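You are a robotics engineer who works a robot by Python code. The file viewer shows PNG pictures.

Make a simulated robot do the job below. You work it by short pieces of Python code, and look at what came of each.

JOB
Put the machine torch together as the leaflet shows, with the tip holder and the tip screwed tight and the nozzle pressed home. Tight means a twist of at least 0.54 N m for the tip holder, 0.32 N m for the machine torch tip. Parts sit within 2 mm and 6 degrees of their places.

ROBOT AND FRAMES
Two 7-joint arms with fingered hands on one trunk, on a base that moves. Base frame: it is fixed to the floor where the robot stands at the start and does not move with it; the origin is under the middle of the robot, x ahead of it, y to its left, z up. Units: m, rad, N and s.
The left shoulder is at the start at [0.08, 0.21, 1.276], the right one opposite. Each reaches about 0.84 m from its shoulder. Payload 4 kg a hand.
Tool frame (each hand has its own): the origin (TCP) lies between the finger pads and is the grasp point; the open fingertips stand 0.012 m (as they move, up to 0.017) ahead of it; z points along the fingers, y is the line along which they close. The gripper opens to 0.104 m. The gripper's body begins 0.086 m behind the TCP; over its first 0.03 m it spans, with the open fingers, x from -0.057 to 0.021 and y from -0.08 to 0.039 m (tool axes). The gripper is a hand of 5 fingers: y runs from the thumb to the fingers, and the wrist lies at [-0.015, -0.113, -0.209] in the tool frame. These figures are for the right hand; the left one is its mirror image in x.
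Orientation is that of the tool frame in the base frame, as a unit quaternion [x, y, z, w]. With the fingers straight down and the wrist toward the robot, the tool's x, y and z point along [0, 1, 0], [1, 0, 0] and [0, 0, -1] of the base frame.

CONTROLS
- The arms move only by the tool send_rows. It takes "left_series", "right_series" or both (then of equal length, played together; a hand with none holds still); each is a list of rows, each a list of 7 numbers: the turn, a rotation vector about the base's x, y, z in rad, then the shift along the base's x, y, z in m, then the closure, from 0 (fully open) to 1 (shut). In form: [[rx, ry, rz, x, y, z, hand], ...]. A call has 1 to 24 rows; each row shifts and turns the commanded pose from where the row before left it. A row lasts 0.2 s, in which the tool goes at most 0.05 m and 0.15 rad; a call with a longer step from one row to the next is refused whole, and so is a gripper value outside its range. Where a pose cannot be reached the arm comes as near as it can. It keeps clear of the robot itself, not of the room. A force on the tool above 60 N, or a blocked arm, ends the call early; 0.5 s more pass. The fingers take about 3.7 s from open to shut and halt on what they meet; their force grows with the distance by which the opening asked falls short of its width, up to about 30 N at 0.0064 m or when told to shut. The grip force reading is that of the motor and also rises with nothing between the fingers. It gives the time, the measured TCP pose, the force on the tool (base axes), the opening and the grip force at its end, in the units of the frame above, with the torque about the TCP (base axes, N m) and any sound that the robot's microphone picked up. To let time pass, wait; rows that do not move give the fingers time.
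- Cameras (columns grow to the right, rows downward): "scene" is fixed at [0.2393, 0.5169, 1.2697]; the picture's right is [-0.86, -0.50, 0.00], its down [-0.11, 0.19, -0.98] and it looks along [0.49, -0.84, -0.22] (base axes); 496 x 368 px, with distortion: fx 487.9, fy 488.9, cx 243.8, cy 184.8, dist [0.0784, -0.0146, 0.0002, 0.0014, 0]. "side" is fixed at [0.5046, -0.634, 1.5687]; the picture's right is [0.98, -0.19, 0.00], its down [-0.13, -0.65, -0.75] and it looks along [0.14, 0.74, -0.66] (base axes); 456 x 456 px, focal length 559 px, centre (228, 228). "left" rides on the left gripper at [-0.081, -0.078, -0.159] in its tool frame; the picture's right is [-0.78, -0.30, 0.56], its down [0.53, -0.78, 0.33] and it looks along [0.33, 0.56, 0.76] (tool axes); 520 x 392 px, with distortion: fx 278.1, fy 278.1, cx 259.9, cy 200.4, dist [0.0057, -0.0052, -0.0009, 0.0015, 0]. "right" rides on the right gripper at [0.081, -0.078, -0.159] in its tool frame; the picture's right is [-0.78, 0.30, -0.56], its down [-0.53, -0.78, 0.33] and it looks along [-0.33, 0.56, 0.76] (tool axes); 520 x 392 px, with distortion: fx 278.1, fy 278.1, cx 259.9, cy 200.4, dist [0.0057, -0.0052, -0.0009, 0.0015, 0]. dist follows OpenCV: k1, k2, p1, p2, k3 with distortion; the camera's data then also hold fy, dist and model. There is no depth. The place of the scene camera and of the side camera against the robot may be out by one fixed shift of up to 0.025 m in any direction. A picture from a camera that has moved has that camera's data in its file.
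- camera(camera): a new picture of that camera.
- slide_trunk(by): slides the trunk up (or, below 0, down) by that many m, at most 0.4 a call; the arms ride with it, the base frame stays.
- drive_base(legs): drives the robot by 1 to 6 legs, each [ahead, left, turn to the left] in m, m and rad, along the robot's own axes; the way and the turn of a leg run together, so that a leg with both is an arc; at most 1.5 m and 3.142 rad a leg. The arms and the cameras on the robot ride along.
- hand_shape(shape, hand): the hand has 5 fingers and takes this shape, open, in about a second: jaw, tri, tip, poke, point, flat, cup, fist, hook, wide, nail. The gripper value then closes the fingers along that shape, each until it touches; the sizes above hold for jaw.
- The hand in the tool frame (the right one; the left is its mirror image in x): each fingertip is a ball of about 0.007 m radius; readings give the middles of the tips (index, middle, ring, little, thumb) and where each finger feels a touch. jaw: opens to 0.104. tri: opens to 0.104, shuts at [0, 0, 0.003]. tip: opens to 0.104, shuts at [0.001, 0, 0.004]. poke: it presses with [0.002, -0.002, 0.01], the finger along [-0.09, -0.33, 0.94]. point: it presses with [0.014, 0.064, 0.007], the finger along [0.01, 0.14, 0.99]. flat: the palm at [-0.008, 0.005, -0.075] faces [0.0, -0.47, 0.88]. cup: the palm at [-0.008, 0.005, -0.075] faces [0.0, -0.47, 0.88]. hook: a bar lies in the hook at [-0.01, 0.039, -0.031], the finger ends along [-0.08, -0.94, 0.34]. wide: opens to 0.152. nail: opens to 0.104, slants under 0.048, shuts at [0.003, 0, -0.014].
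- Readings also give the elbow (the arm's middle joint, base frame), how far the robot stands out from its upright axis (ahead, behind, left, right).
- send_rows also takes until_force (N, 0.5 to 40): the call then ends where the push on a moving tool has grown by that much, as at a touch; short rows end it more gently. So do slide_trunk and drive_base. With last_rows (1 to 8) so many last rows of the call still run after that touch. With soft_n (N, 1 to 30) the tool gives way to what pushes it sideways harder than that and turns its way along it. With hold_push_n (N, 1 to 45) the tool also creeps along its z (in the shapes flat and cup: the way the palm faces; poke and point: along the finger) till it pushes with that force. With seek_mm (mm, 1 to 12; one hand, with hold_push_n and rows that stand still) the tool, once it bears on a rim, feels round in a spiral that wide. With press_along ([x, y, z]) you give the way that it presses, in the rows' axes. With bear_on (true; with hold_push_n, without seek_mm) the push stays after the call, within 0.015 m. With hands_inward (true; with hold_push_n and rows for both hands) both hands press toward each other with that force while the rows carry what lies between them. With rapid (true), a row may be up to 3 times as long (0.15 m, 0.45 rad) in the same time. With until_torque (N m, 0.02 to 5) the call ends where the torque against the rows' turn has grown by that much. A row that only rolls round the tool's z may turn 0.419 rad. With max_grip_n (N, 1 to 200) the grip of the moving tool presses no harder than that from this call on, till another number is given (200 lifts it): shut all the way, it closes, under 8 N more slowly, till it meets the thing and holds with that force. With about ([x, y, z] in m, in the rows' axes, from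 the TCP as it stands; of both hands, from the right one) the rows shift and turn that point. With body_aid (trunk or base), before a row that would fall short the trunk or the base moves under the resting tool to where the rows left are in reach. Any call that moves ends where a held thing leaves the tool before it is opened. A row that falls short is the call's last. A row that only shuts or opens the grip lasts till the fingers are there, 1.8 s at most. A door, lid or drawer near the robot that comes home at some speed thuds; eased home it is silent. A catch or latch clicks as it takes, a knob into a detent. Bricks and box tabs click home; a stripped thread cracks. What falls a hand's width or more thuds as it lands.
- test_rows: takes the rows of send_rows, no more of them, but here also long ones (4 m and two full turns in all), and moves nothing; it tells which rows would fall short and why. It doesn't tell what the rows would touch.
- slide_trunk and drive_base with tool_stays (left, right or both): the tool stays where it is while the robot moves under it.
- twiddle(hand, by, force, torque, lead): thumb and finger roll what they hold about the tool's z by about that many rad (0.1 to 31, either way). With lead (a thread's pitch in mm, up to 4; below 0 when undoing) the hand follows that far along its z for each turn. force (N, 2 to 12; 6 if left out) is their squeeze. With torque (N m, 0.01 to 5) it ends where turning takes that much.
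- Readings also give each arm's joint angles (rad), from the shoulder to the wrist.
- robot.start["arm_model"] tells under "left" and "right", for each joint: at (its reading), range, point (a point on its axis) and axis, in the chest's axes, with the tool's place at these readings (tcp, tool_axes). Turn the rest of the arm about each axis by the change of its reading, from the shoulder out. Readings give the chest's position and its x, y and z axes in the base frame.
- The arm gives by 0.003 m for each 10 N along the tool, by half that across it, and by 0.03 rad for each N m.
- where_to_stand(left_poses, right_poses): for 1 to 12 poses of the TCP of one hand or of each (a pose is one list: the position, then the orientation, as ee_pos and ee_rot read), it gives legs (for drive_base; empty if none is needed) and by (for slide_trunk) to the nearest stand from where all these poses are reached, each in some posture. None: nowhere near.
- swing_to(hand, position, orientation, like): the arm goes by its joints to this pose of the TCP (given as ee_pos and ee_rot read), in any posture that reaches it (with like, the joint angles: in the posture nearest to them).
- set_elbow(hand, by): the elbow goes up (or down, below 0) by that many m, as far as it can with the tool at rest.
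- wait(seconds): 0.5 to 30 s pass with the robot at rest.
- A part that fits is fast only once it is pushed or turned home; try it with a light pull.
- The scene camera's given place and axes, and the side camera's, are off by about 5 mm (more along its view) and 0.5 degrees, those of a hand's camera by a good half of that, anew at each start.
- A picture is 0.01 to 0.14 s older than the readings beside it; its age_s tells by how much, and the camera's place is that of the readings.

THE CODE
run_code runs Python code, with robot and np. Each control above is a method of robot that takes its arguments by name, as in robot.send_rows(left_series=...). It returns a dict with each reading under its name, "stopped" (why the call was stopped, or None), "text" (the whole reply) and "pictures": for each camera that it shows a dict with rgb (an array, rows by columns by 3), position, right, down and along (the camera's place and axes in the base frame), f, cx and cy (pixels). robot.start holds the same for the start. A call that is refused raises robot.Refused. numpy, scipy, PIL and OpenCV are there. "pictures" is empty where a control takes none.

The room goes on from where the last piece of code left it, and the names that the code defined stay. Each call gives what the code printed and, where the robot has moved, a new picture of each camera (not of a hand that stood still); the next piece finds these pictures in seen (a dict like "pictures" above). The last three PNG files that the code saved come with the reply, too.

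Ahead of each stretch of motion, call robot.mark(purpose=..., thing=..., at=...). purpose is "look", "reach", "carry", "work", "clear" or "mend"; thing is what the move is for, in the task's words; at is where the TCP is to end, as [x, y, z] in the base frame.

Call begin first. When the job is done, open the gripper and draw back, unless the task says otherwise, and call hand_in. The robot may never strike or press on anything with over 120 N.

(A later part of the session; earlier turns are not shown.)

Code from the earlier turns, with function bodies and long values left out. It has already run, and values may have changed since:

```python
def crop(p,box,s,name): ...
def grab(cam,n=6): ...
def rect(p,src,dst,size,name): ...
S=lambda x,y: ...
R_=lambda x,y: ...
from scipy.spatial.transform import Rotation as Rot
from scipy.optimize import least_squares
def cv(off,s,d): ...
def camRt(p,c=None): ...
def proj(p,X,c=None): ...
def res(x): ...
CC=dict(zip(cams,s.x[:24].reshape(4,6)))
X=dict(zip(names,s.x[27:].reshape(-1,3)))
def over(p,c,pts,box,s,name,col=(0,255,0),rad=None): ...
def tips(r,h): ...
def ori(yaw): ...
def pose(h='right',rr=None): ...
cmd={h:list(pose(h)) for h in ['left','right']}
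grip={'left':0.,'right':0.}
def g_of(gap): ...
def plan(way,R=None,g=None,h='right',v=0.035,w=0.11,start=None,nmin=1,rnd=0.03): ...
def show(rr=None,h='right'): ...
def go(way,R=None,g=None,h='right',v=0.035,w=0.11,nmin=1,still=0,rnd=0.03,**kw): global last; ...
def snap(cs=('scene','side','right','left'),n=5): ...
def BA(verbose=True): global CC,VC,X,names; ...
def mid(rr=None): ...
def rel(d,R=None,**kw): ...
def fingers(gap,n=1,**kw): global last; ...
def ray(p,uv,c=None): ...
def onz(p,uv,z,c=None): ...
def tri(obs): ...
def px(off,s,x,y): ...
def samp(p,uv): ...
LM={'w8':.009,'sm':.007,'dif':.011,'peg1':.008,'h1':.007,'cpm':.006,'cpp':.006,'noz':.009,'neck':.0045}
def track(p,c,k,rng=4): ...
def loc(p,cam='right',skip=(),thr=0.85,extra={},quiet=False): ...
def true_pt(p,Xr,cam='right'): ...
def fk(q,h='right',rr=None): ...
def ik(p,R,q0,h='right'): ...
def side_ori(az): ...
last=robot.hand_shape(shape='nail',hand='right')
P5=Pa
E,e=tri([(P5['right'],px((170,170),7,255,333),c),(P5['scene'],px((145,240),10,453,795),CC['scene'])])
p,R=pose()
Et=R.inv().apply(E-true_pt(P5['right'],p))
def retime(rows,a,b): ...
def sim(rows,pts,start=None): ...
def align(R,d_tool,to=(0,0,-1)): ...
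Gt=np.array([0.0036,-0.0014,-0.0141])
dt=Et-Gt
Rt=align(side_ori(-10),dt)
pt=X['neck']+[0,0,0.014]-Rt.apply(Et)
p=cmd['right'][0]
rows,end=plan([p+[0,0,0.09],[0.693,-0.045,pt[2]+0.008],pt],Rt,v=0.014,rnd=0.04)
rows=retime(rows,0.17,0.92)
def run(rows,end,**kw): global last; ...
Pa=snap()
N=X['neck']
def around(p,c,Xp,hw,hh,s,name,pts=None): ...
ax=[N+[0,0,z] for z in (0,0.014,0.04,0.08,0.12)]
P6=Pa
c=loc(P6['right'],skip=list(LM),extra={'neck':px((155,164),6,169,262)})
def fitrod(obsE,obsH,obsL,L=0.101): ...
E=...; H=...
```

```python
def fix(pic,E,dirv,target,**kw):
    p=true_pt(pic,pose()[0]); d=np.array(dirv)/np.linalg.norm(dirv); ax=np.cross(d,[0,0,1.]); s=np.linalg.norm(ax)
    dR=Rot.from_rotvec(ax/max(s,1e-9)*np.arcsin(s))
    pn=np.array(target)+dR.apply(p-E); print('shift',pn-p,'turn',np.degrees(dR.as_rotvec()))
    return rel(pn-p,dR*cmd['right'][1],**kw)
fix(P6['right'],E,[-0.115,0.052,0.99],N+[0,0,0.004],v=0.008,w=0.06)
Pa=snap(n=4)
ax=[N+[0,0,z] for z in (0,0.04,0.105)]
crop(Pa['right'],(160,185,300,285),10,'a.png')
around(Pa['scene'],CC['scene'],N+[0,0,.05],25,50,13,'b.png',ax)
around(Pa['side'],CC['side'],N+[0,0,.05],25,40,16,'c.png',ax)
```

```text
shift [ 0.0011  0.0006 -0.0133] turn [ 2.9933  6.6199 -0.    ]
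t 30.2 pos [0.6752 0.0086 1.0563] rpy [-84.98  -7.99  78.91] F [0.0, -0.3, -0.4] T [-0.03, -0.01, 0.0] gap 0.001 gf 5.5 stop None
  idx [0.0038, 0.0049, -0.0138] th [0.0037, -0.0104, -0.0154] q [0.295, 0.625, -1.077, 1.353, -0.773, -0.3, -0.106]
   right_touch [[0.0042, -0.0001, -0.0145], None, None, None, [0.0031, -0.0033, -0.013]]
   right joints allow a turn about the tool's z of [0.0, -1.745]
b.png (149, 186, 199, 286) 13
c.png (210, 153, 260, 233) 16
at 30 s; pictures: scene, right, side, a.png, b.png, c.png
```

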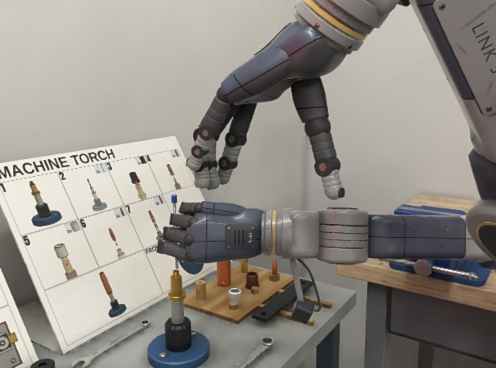

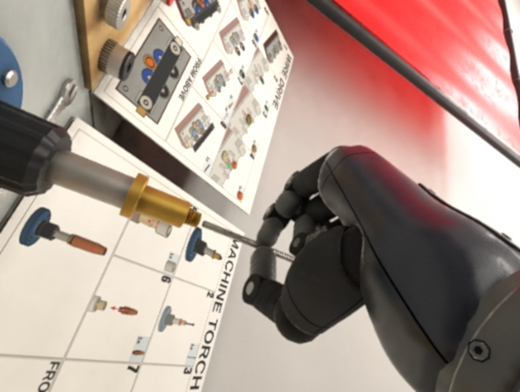

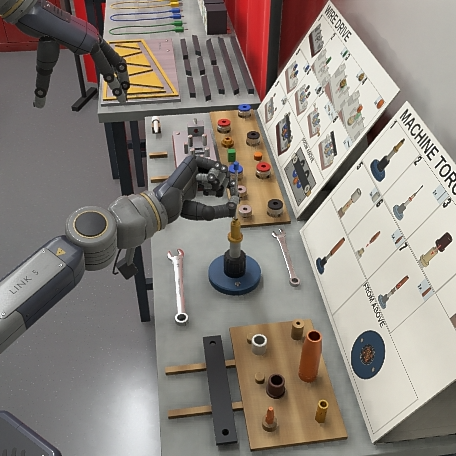

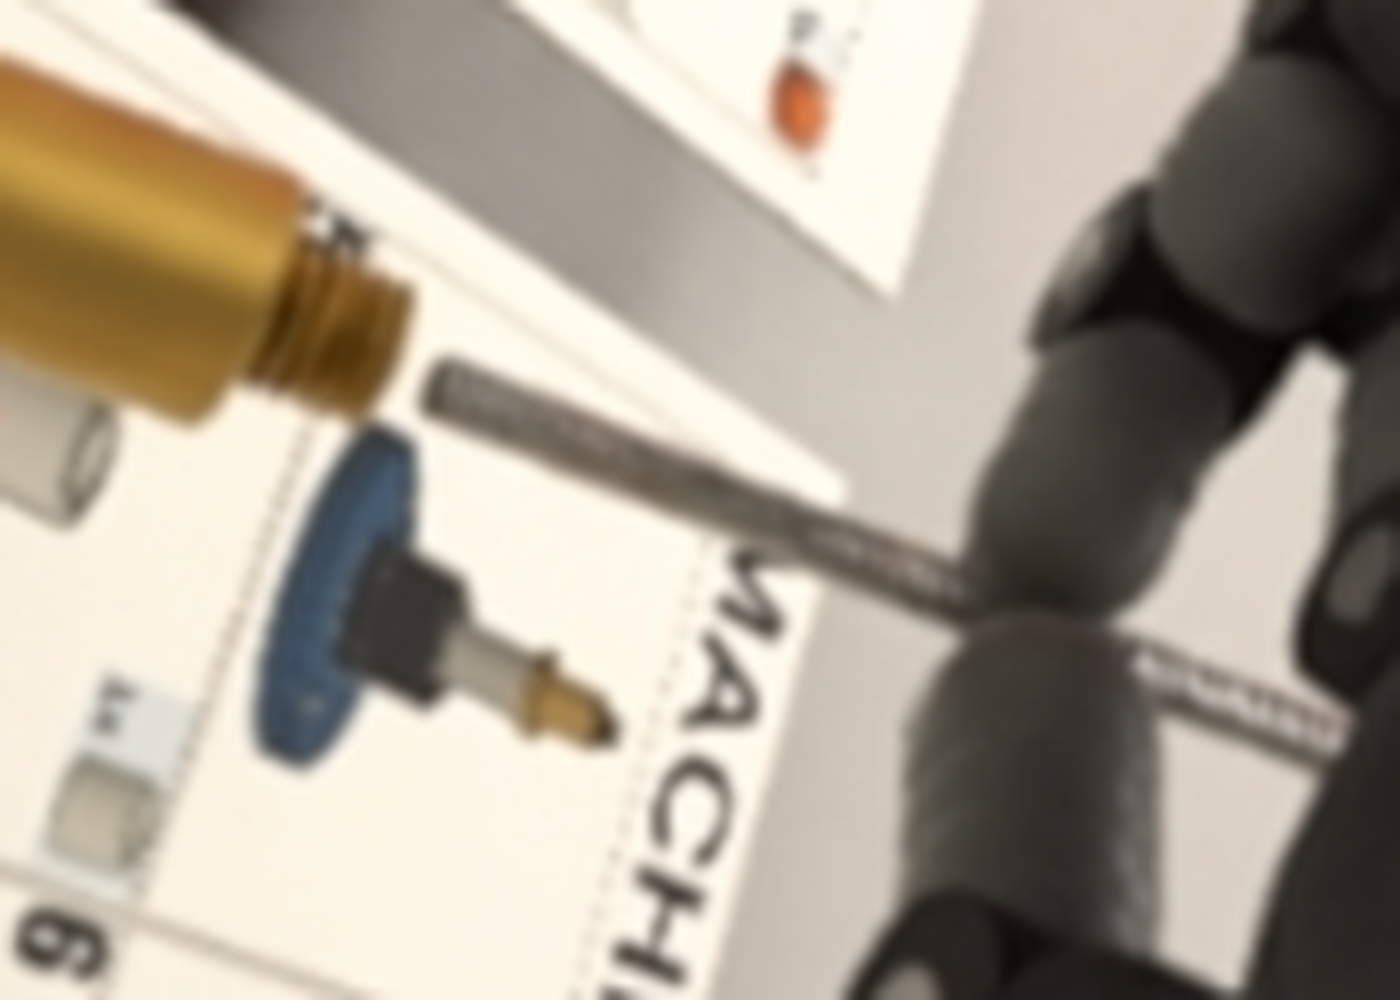

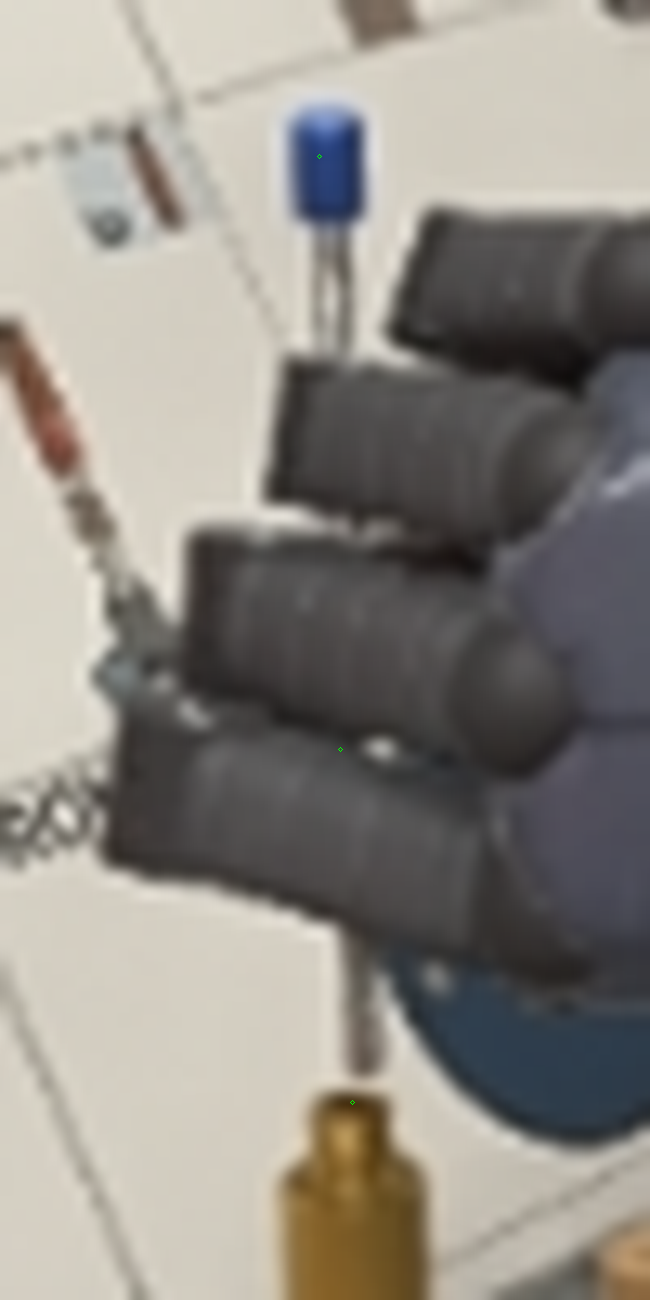

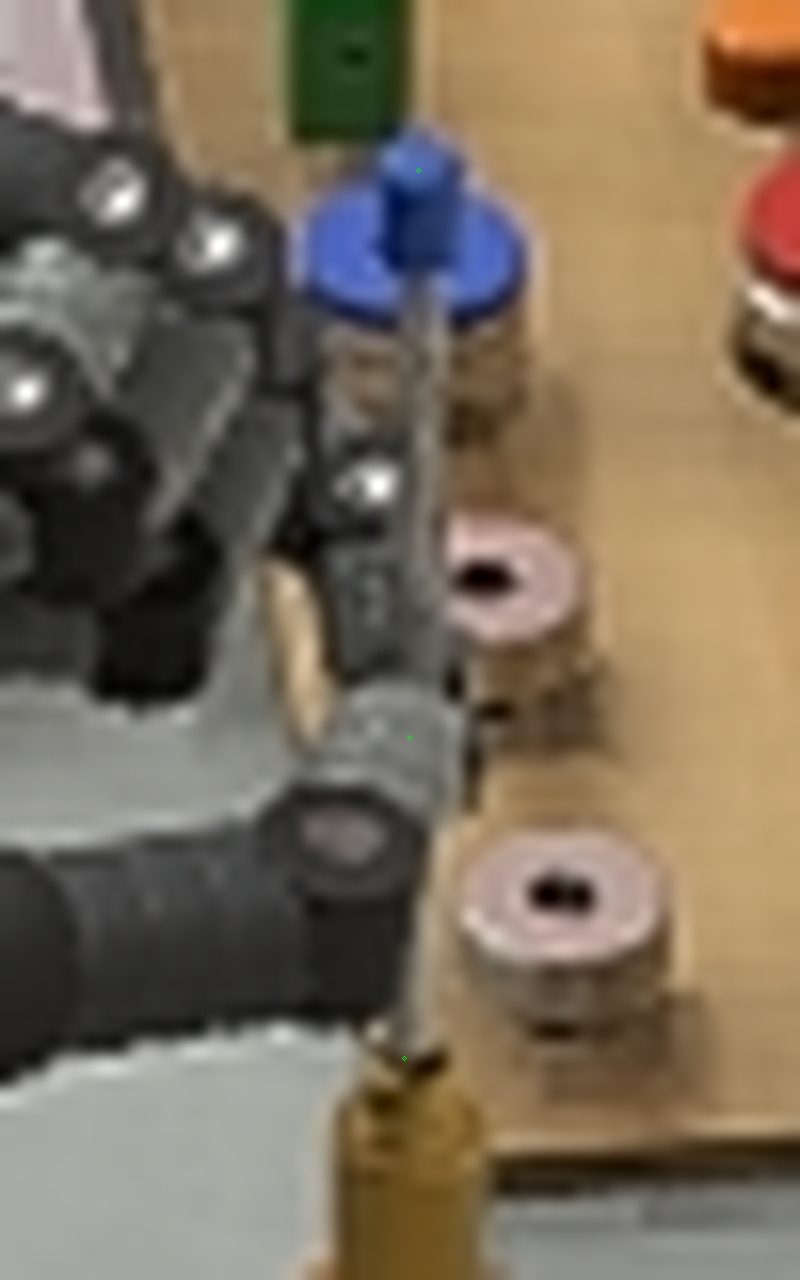

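```python
rel([0.001,0.001,-0.002])
def look_rod():
    global Pa
    Pa=snap(('scene','right'),n=4)
    crop(Pa['right'],(160,185,300,285),10,'a.png')
    around(Pa['scene'],CC['scene'],N+[0,0,.05],25,50,13,'b.png',ax)
look_rod()
```

```text
t 30.6 pos [0.6763 0.0096 1.0536] rpy [-84.98  -7.99  78.91] F [-0.2, -1.1, -0.1] T [0.01, -0.01, -0.03] gap 0.0007 gf 5.0 stop None
  idx [0.0038, 0.0049, -0.0138] th [0.0037, -0.0104, -0.0154] q [0.283, 0.623, -1.063, 1.34, -0.791, -0.293, -0.094]
   right_touch [[0.0041, -0.0006, -0.0125], None, None, None, [0.003, -0.0045, -0.0127]]
   right joints allow a turn about the tool's z of [0.0, -1.745]
b.png (149, 186, 199, 286) 13
at 31 s; pictures: scene, side, a.png, b.png
```

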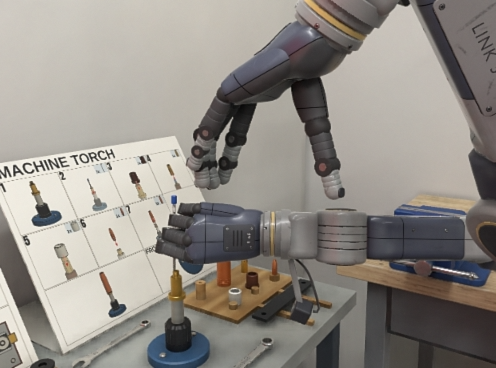

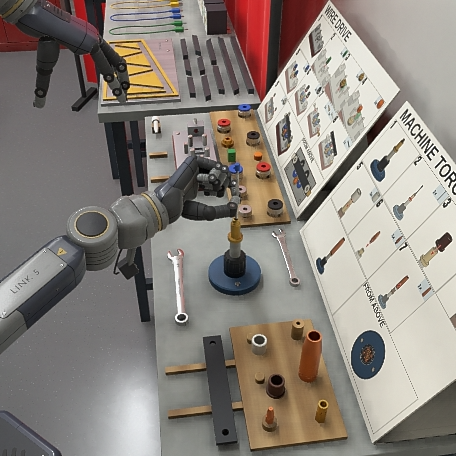

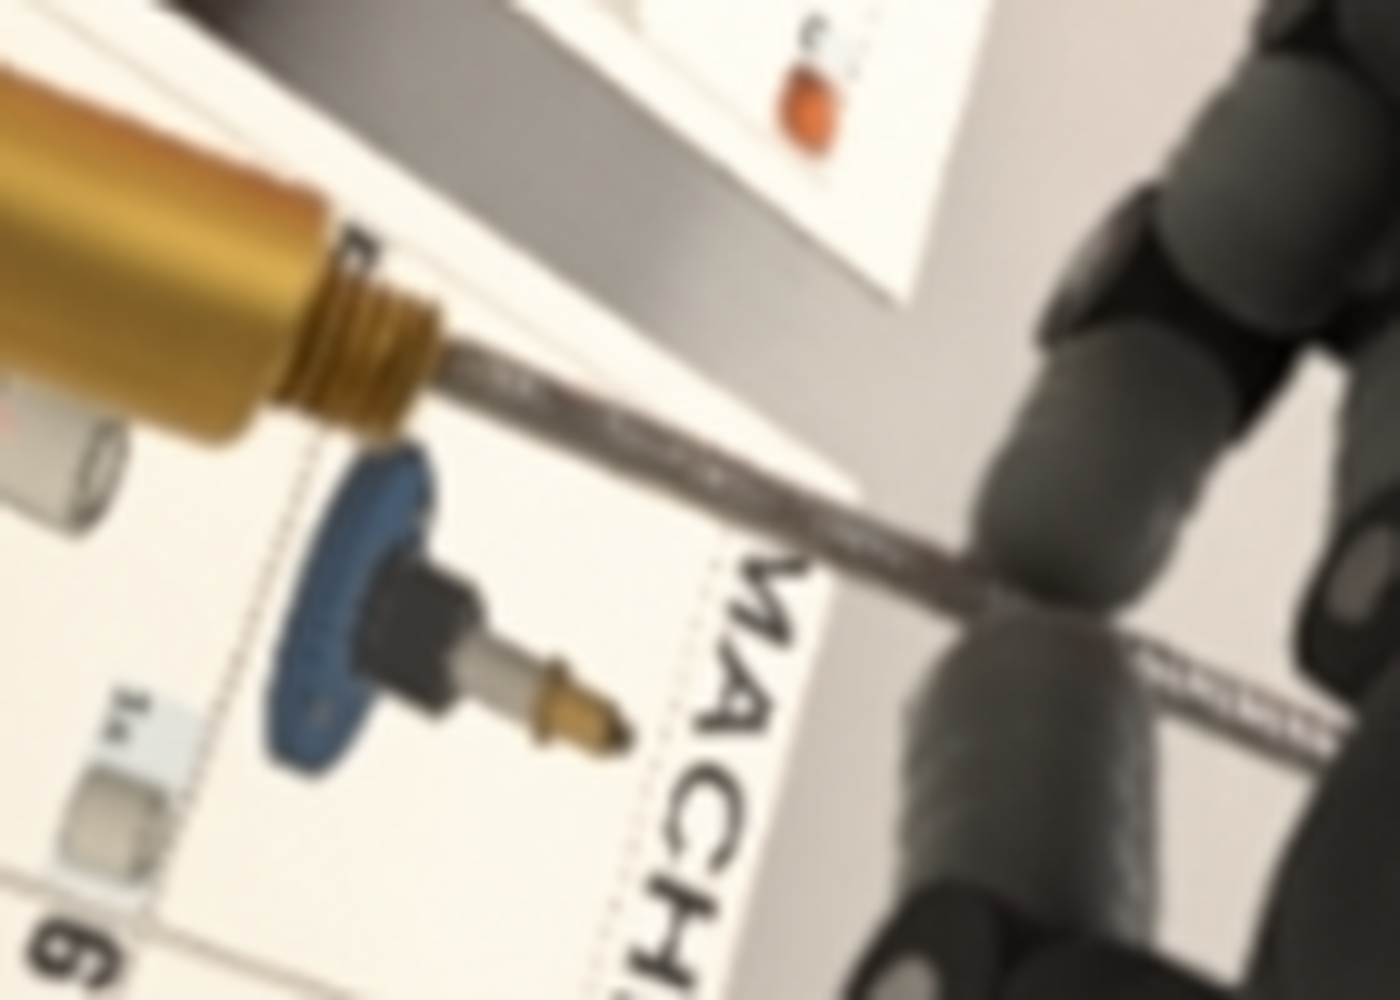

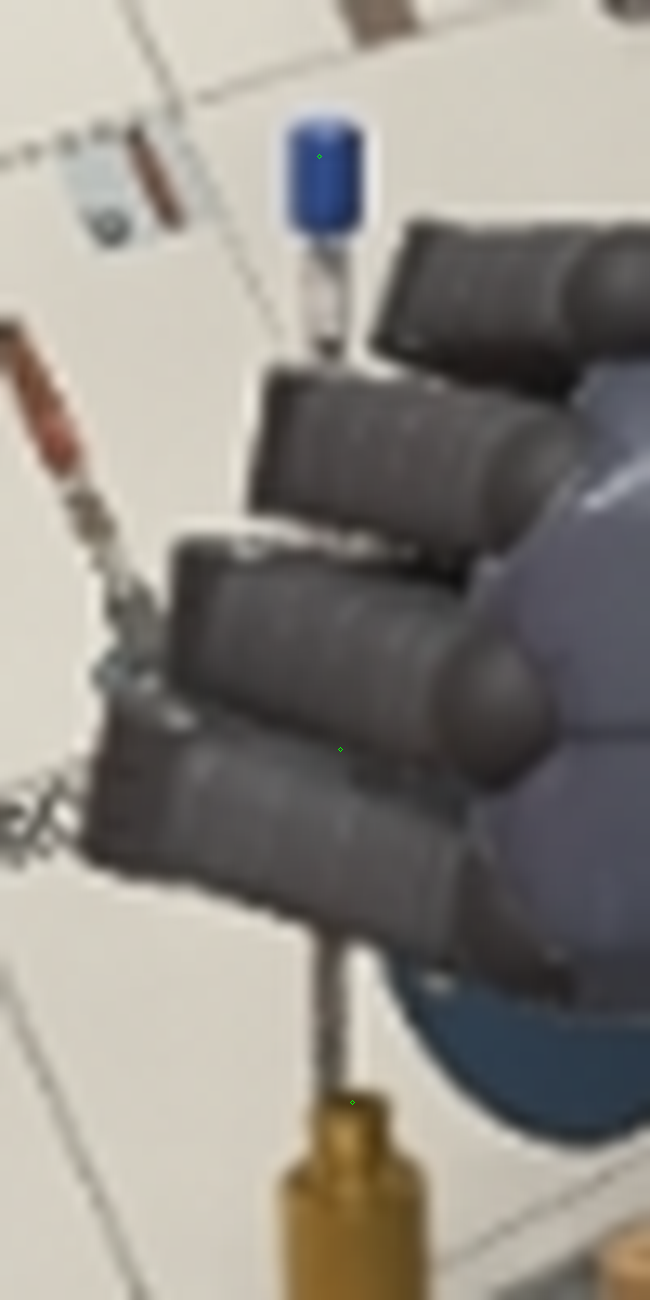

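```python
Pa=snap(('scene','right','side'),n=3)
crop(Pa['right'],(175,195,235,245),20,'a.png')
crop(Pa['scene'],(160,250,192,290),25,'b.png')
crop(Pa['side'],(220,195,252,235),25,'c.png')
```

```text
at 31 s; pictures: a.png, b.png, c.png
```

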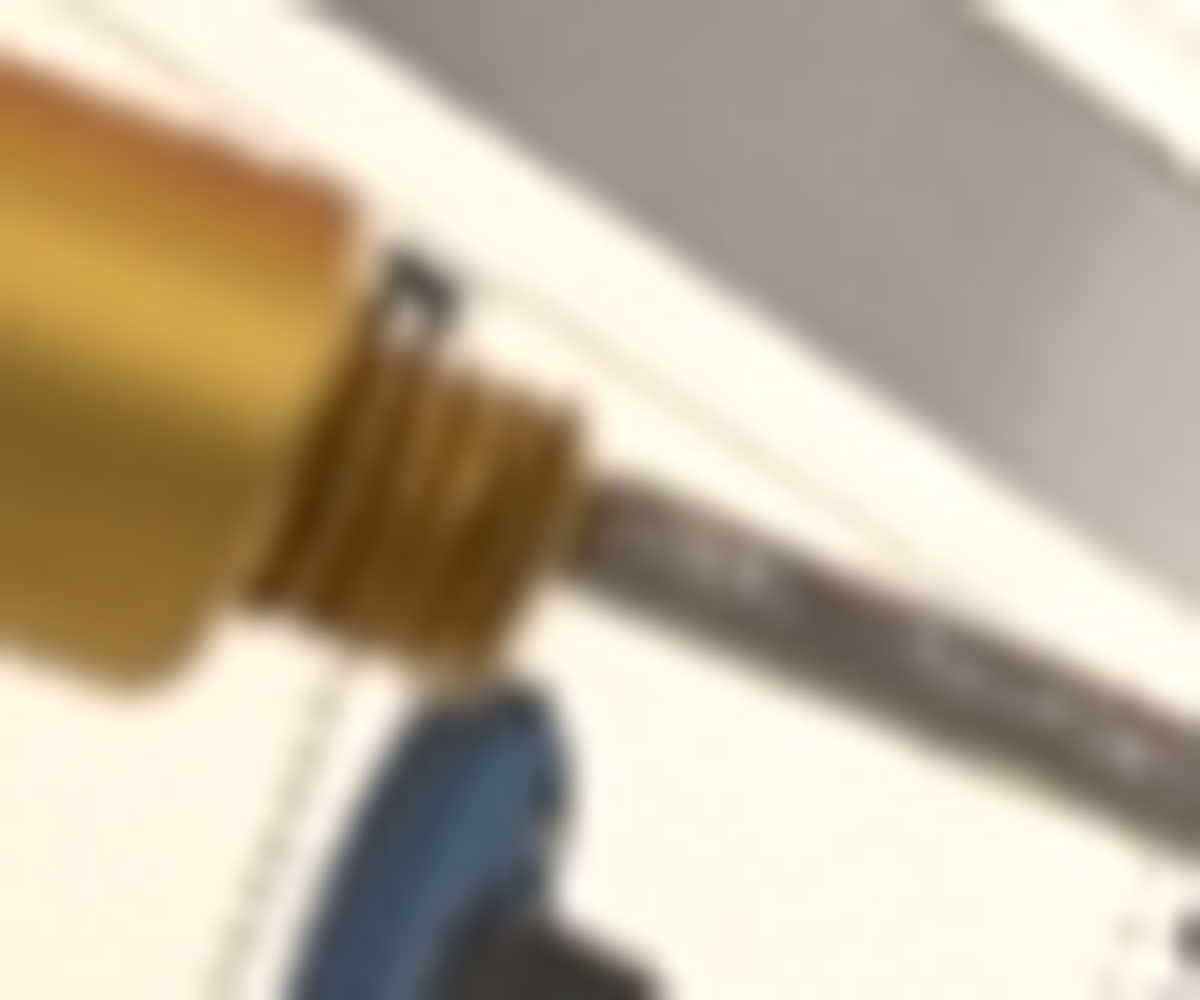

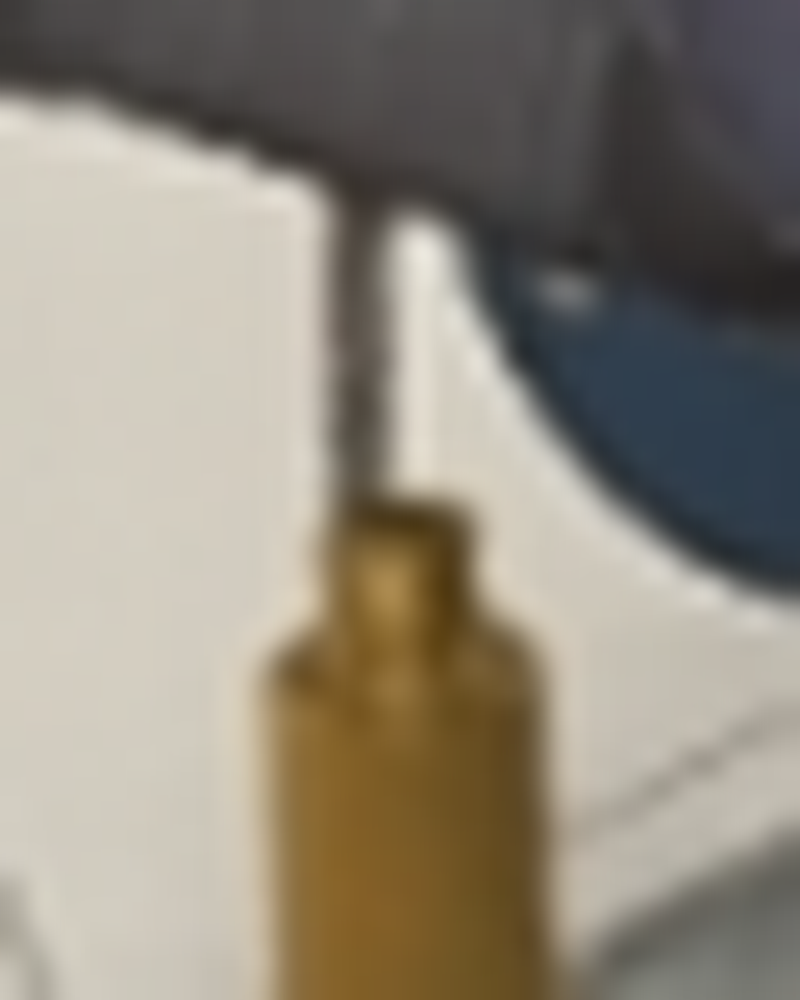

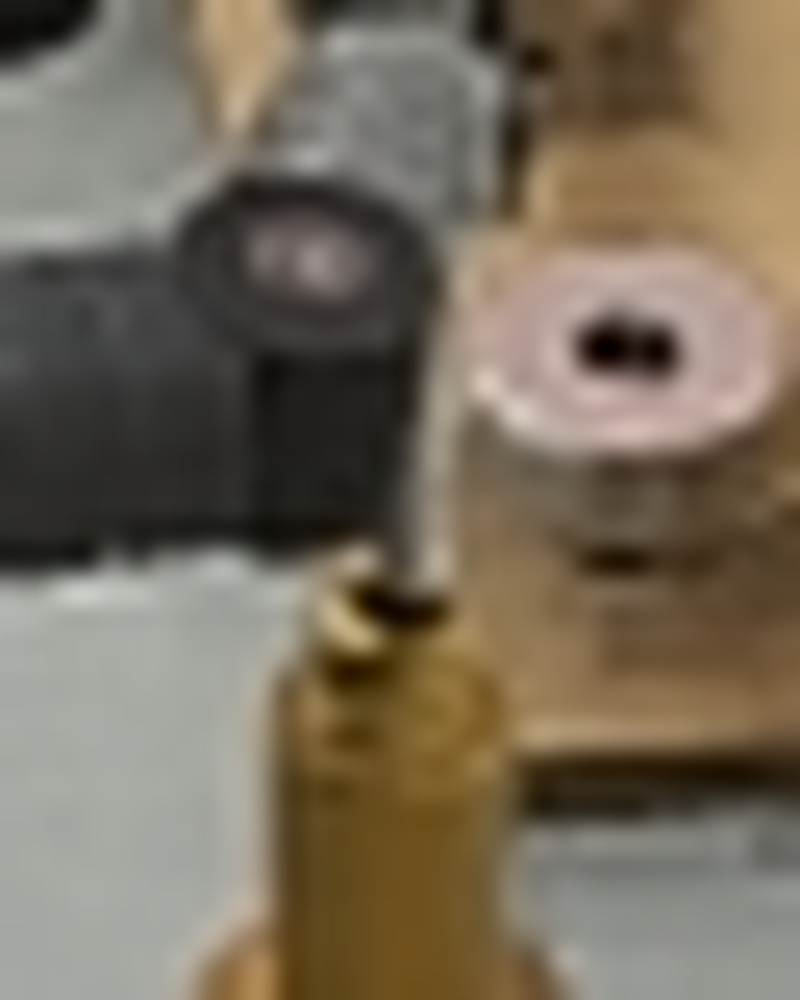

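```python
rel([-0.0017,-0.0013,0.0])
def look_rod():
    global Pa
    Pa=snap(('scene','right','side'),n=3)
    crop(Pa['right'],(175,195,255,255),15,'a.png')
    crop(Pa['scene'],(160,250,192,290),25,'b.png')
    crop(Pa['side'],(220,195,252,235),25,'c.png')
look_rod()
```

```text
t 31.1 pos [0.6743 0.009  1.0555] rpy [-84.98  -7.99  78.91] F [0.1, -0.2, 0.8] T [0.0, 0.04, 0.01] gap 0.0007 gf 5.1 stop None
  idx [0.0038, 0.0049, -0.0138] th [0.0037, -0.0104, -0.0154] q [0.291, 0.618, -1.068, 1.351, -0.785, -0.295, -0.101]
   right_touch [[0.004, 0.0002, -0.0131], None, None, None, [0.0036, -0.004, -0.0133]]
   right joints allow a turn about the tool's z of [0.0, -1.745]
at 31 s; pictures: scene, side, a.png, b.png, c.png
```

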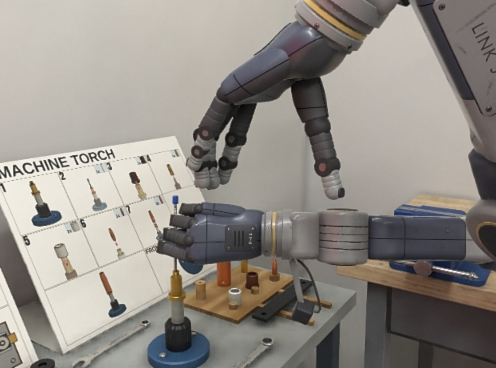

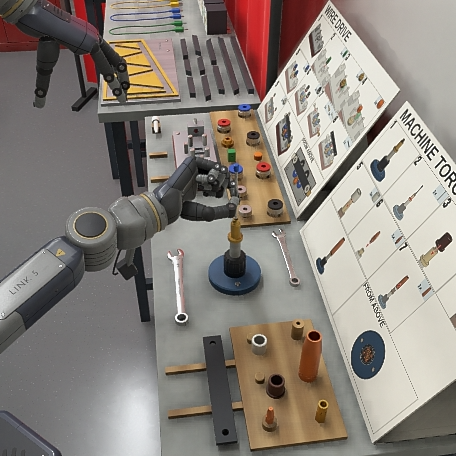

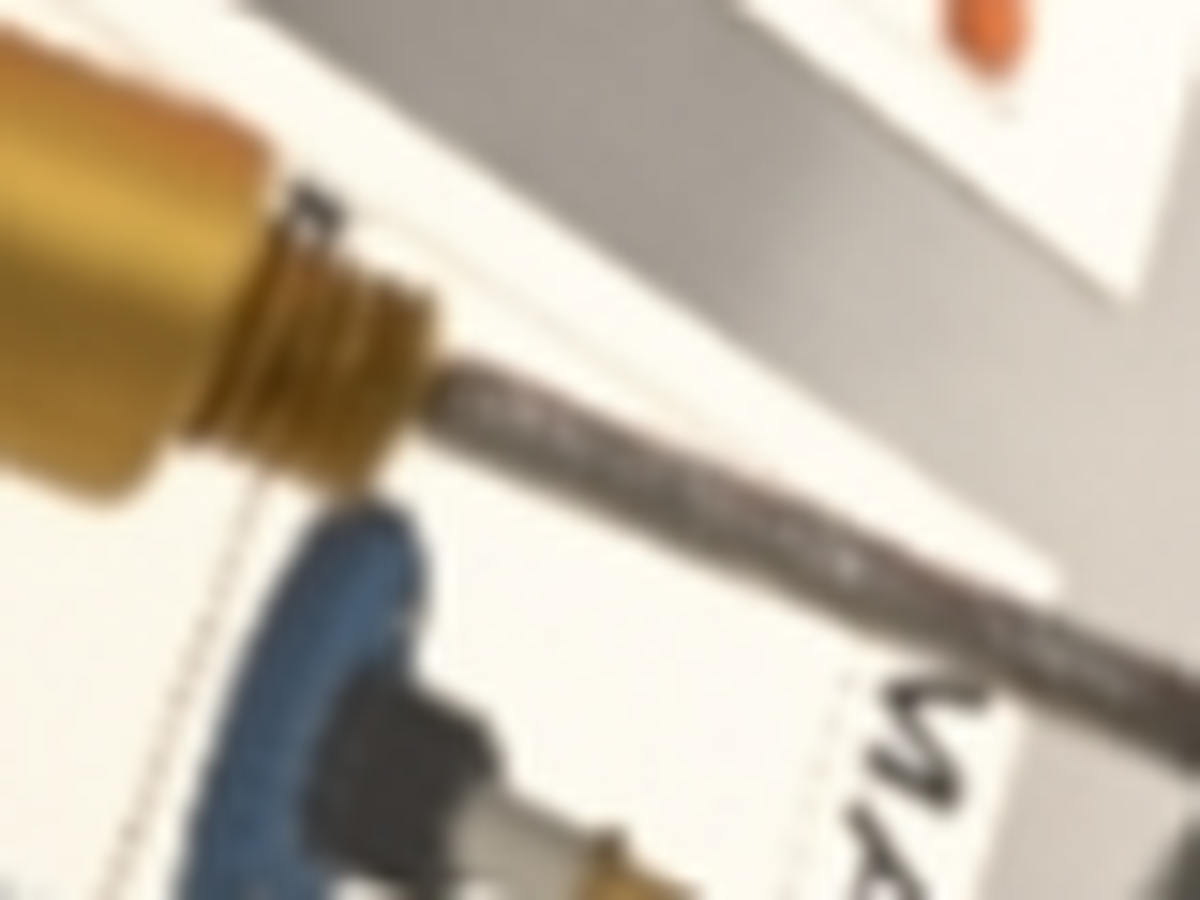

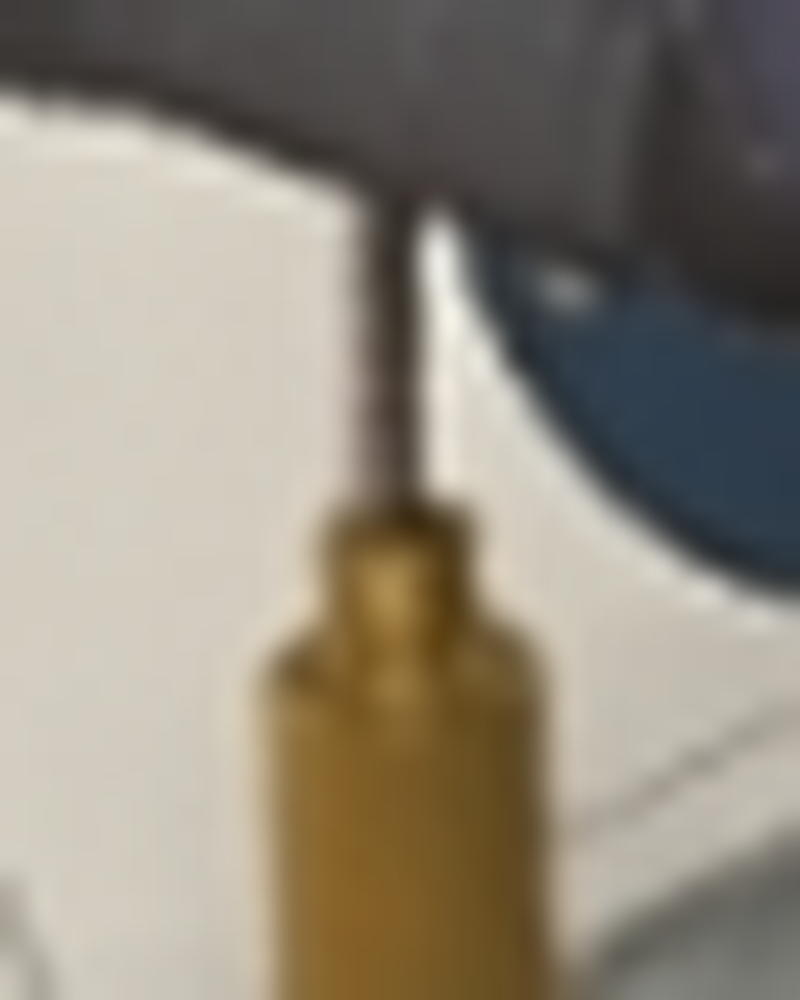

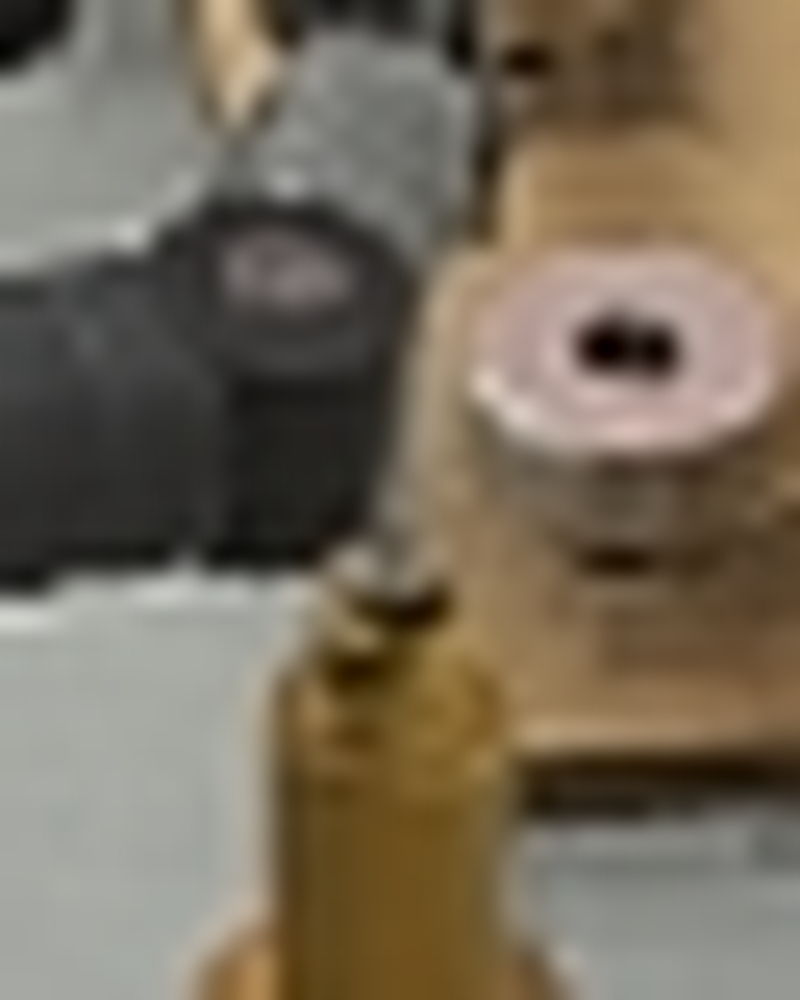

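```python
robot.mark(purpose='work',thing='liner',at=[0.675,0.008,1.028])
def raw(rows,**kw):
    rows=[list(map(float,r_))+([grip['right']] if len(r_)==6 else []) for r_ in rows]
    p,R=cmd['right']
    for r_ in rows: R=Rot.from_rotvec(r_[:3])*R; p=p+r_[3:6]
    run(rows,[p,R],**kw)
    if 'hold_push_n' in kw or 'soft_n' in kw: cmd['right']=list(pose())
    return last
raw([[0,0,0,-0.0002,-0.0007,-0.0003]]+[[0,0,0,0,0,-0.0016]]*3,until_force=2)
look_rod()
```

```text
t 32.2 pos [0.6753 0.0094 1.0484] rpy [-84.98  -7.99  78.91] F [0.7, -0.1, -0.5] T [0.01, -0.01, -0.04] gap 0.0007 gf 4.9 stop None
  idx [0.0038, 0.0049, -0.0138] th [0.0037, -0.0104, -0.0154] q [0.274, 0.6, -1.04, 1.333, -0.827, -0.276, -0.082]
   right_touch [[0.0027, 0.0003, -0.0131], None, None, None, [0.0031, -0.004, -0.0133]]
   right joints allow a turn about the tool's z of [0.0, -1.745]
at 32 s; pictures: scene, right, side, a.png, b.png, c.png
```

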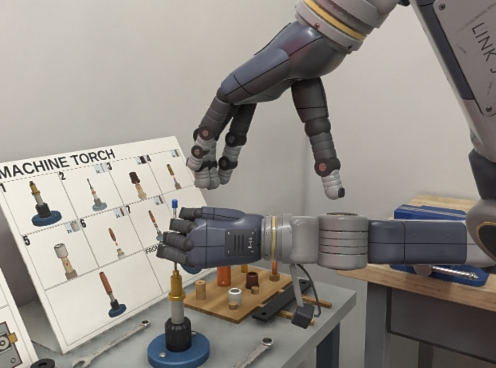

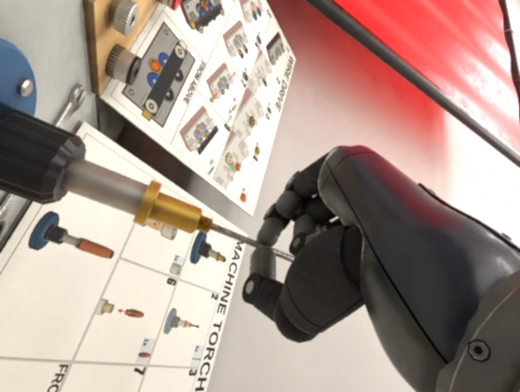

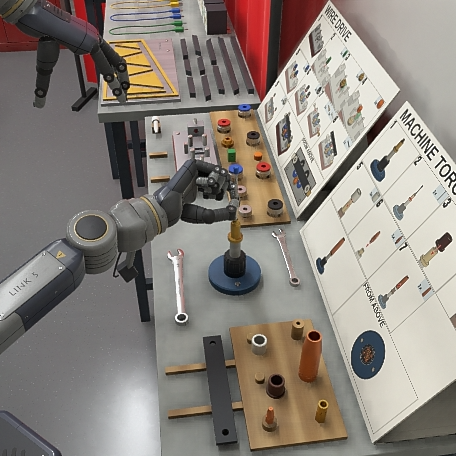

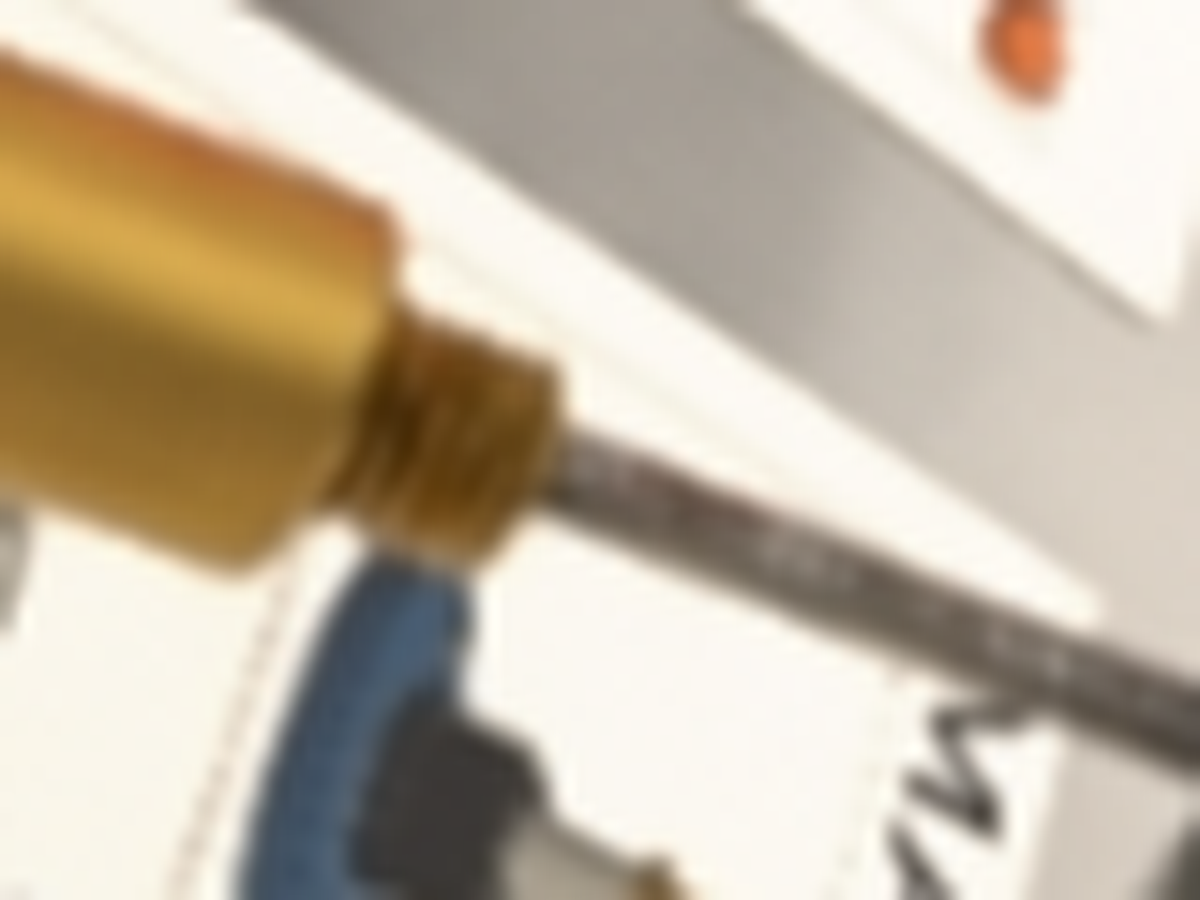

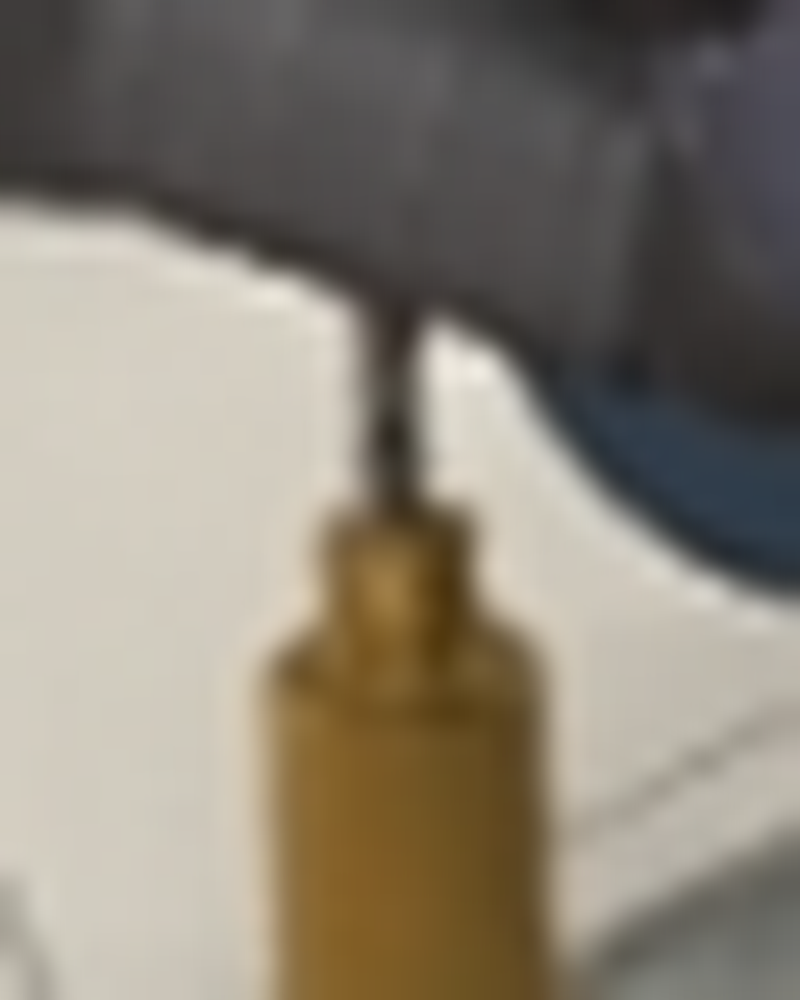

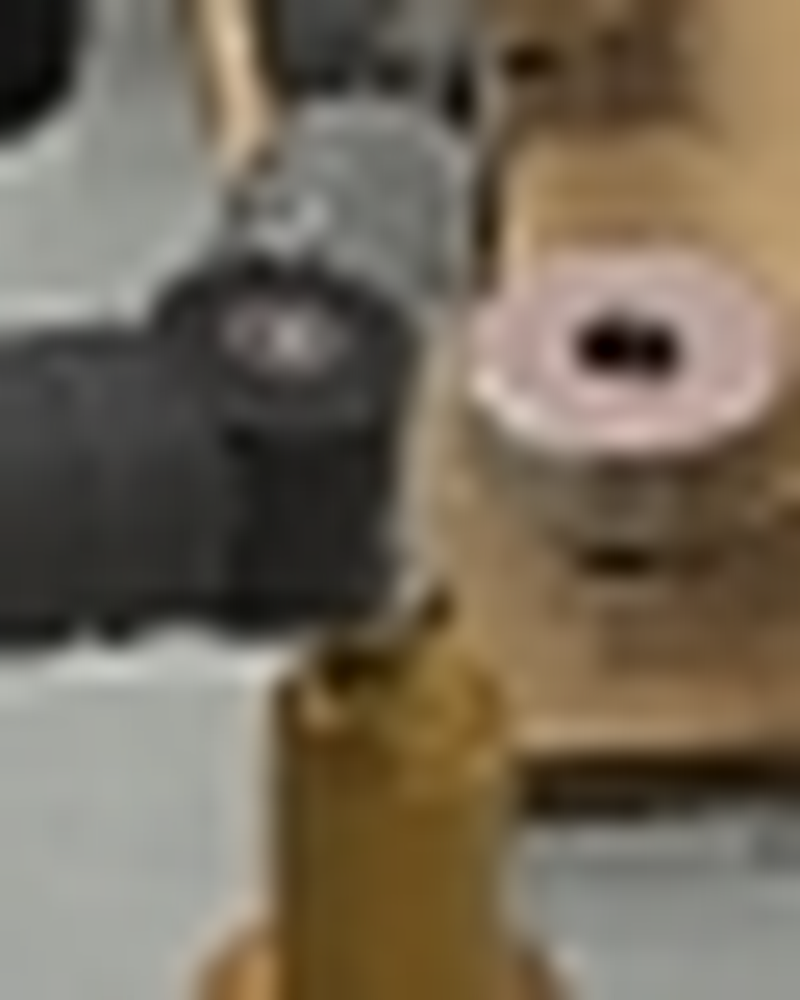

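```python
raw([[0,0,0,0,0,-0.004]]*6,until_force=2.5)
Pa=snap(('scene','right'),n=3)
crop(Pa['right'],(180,185,320,285),9,'a.png')
around(Pa['scene'],CC['scene'],N+[0,0,.05],25,50,10,'b.png',ax)
```

```text
t 34.1 pos [0.6751 0.01   1.0253] rpy [-84.98  -7.99  78.91] F [0.6, 0.0, -0.3] T [-0.05, 0.01, 0.0] gap 0.0007 gf 4.7 stop None
  idx [0.0038, 0.0049, -0.0138] th [0.0027, -0.0088, -0.0145] q [0.197, 0.522, -0.897, 1.276, -1.026, -0.194, 0.016]
   right_touch [[0.0034, 0.0001, -0.0131], None, None, None, [0.0028, -0.0037, -0.0131]]
   right joints allow a turn about the tool's z of [0.0, 0.0]
b.png (149, 186, 199, 286) 10
at 34 s; pictures: scene, right, side, a.png, b.png
```

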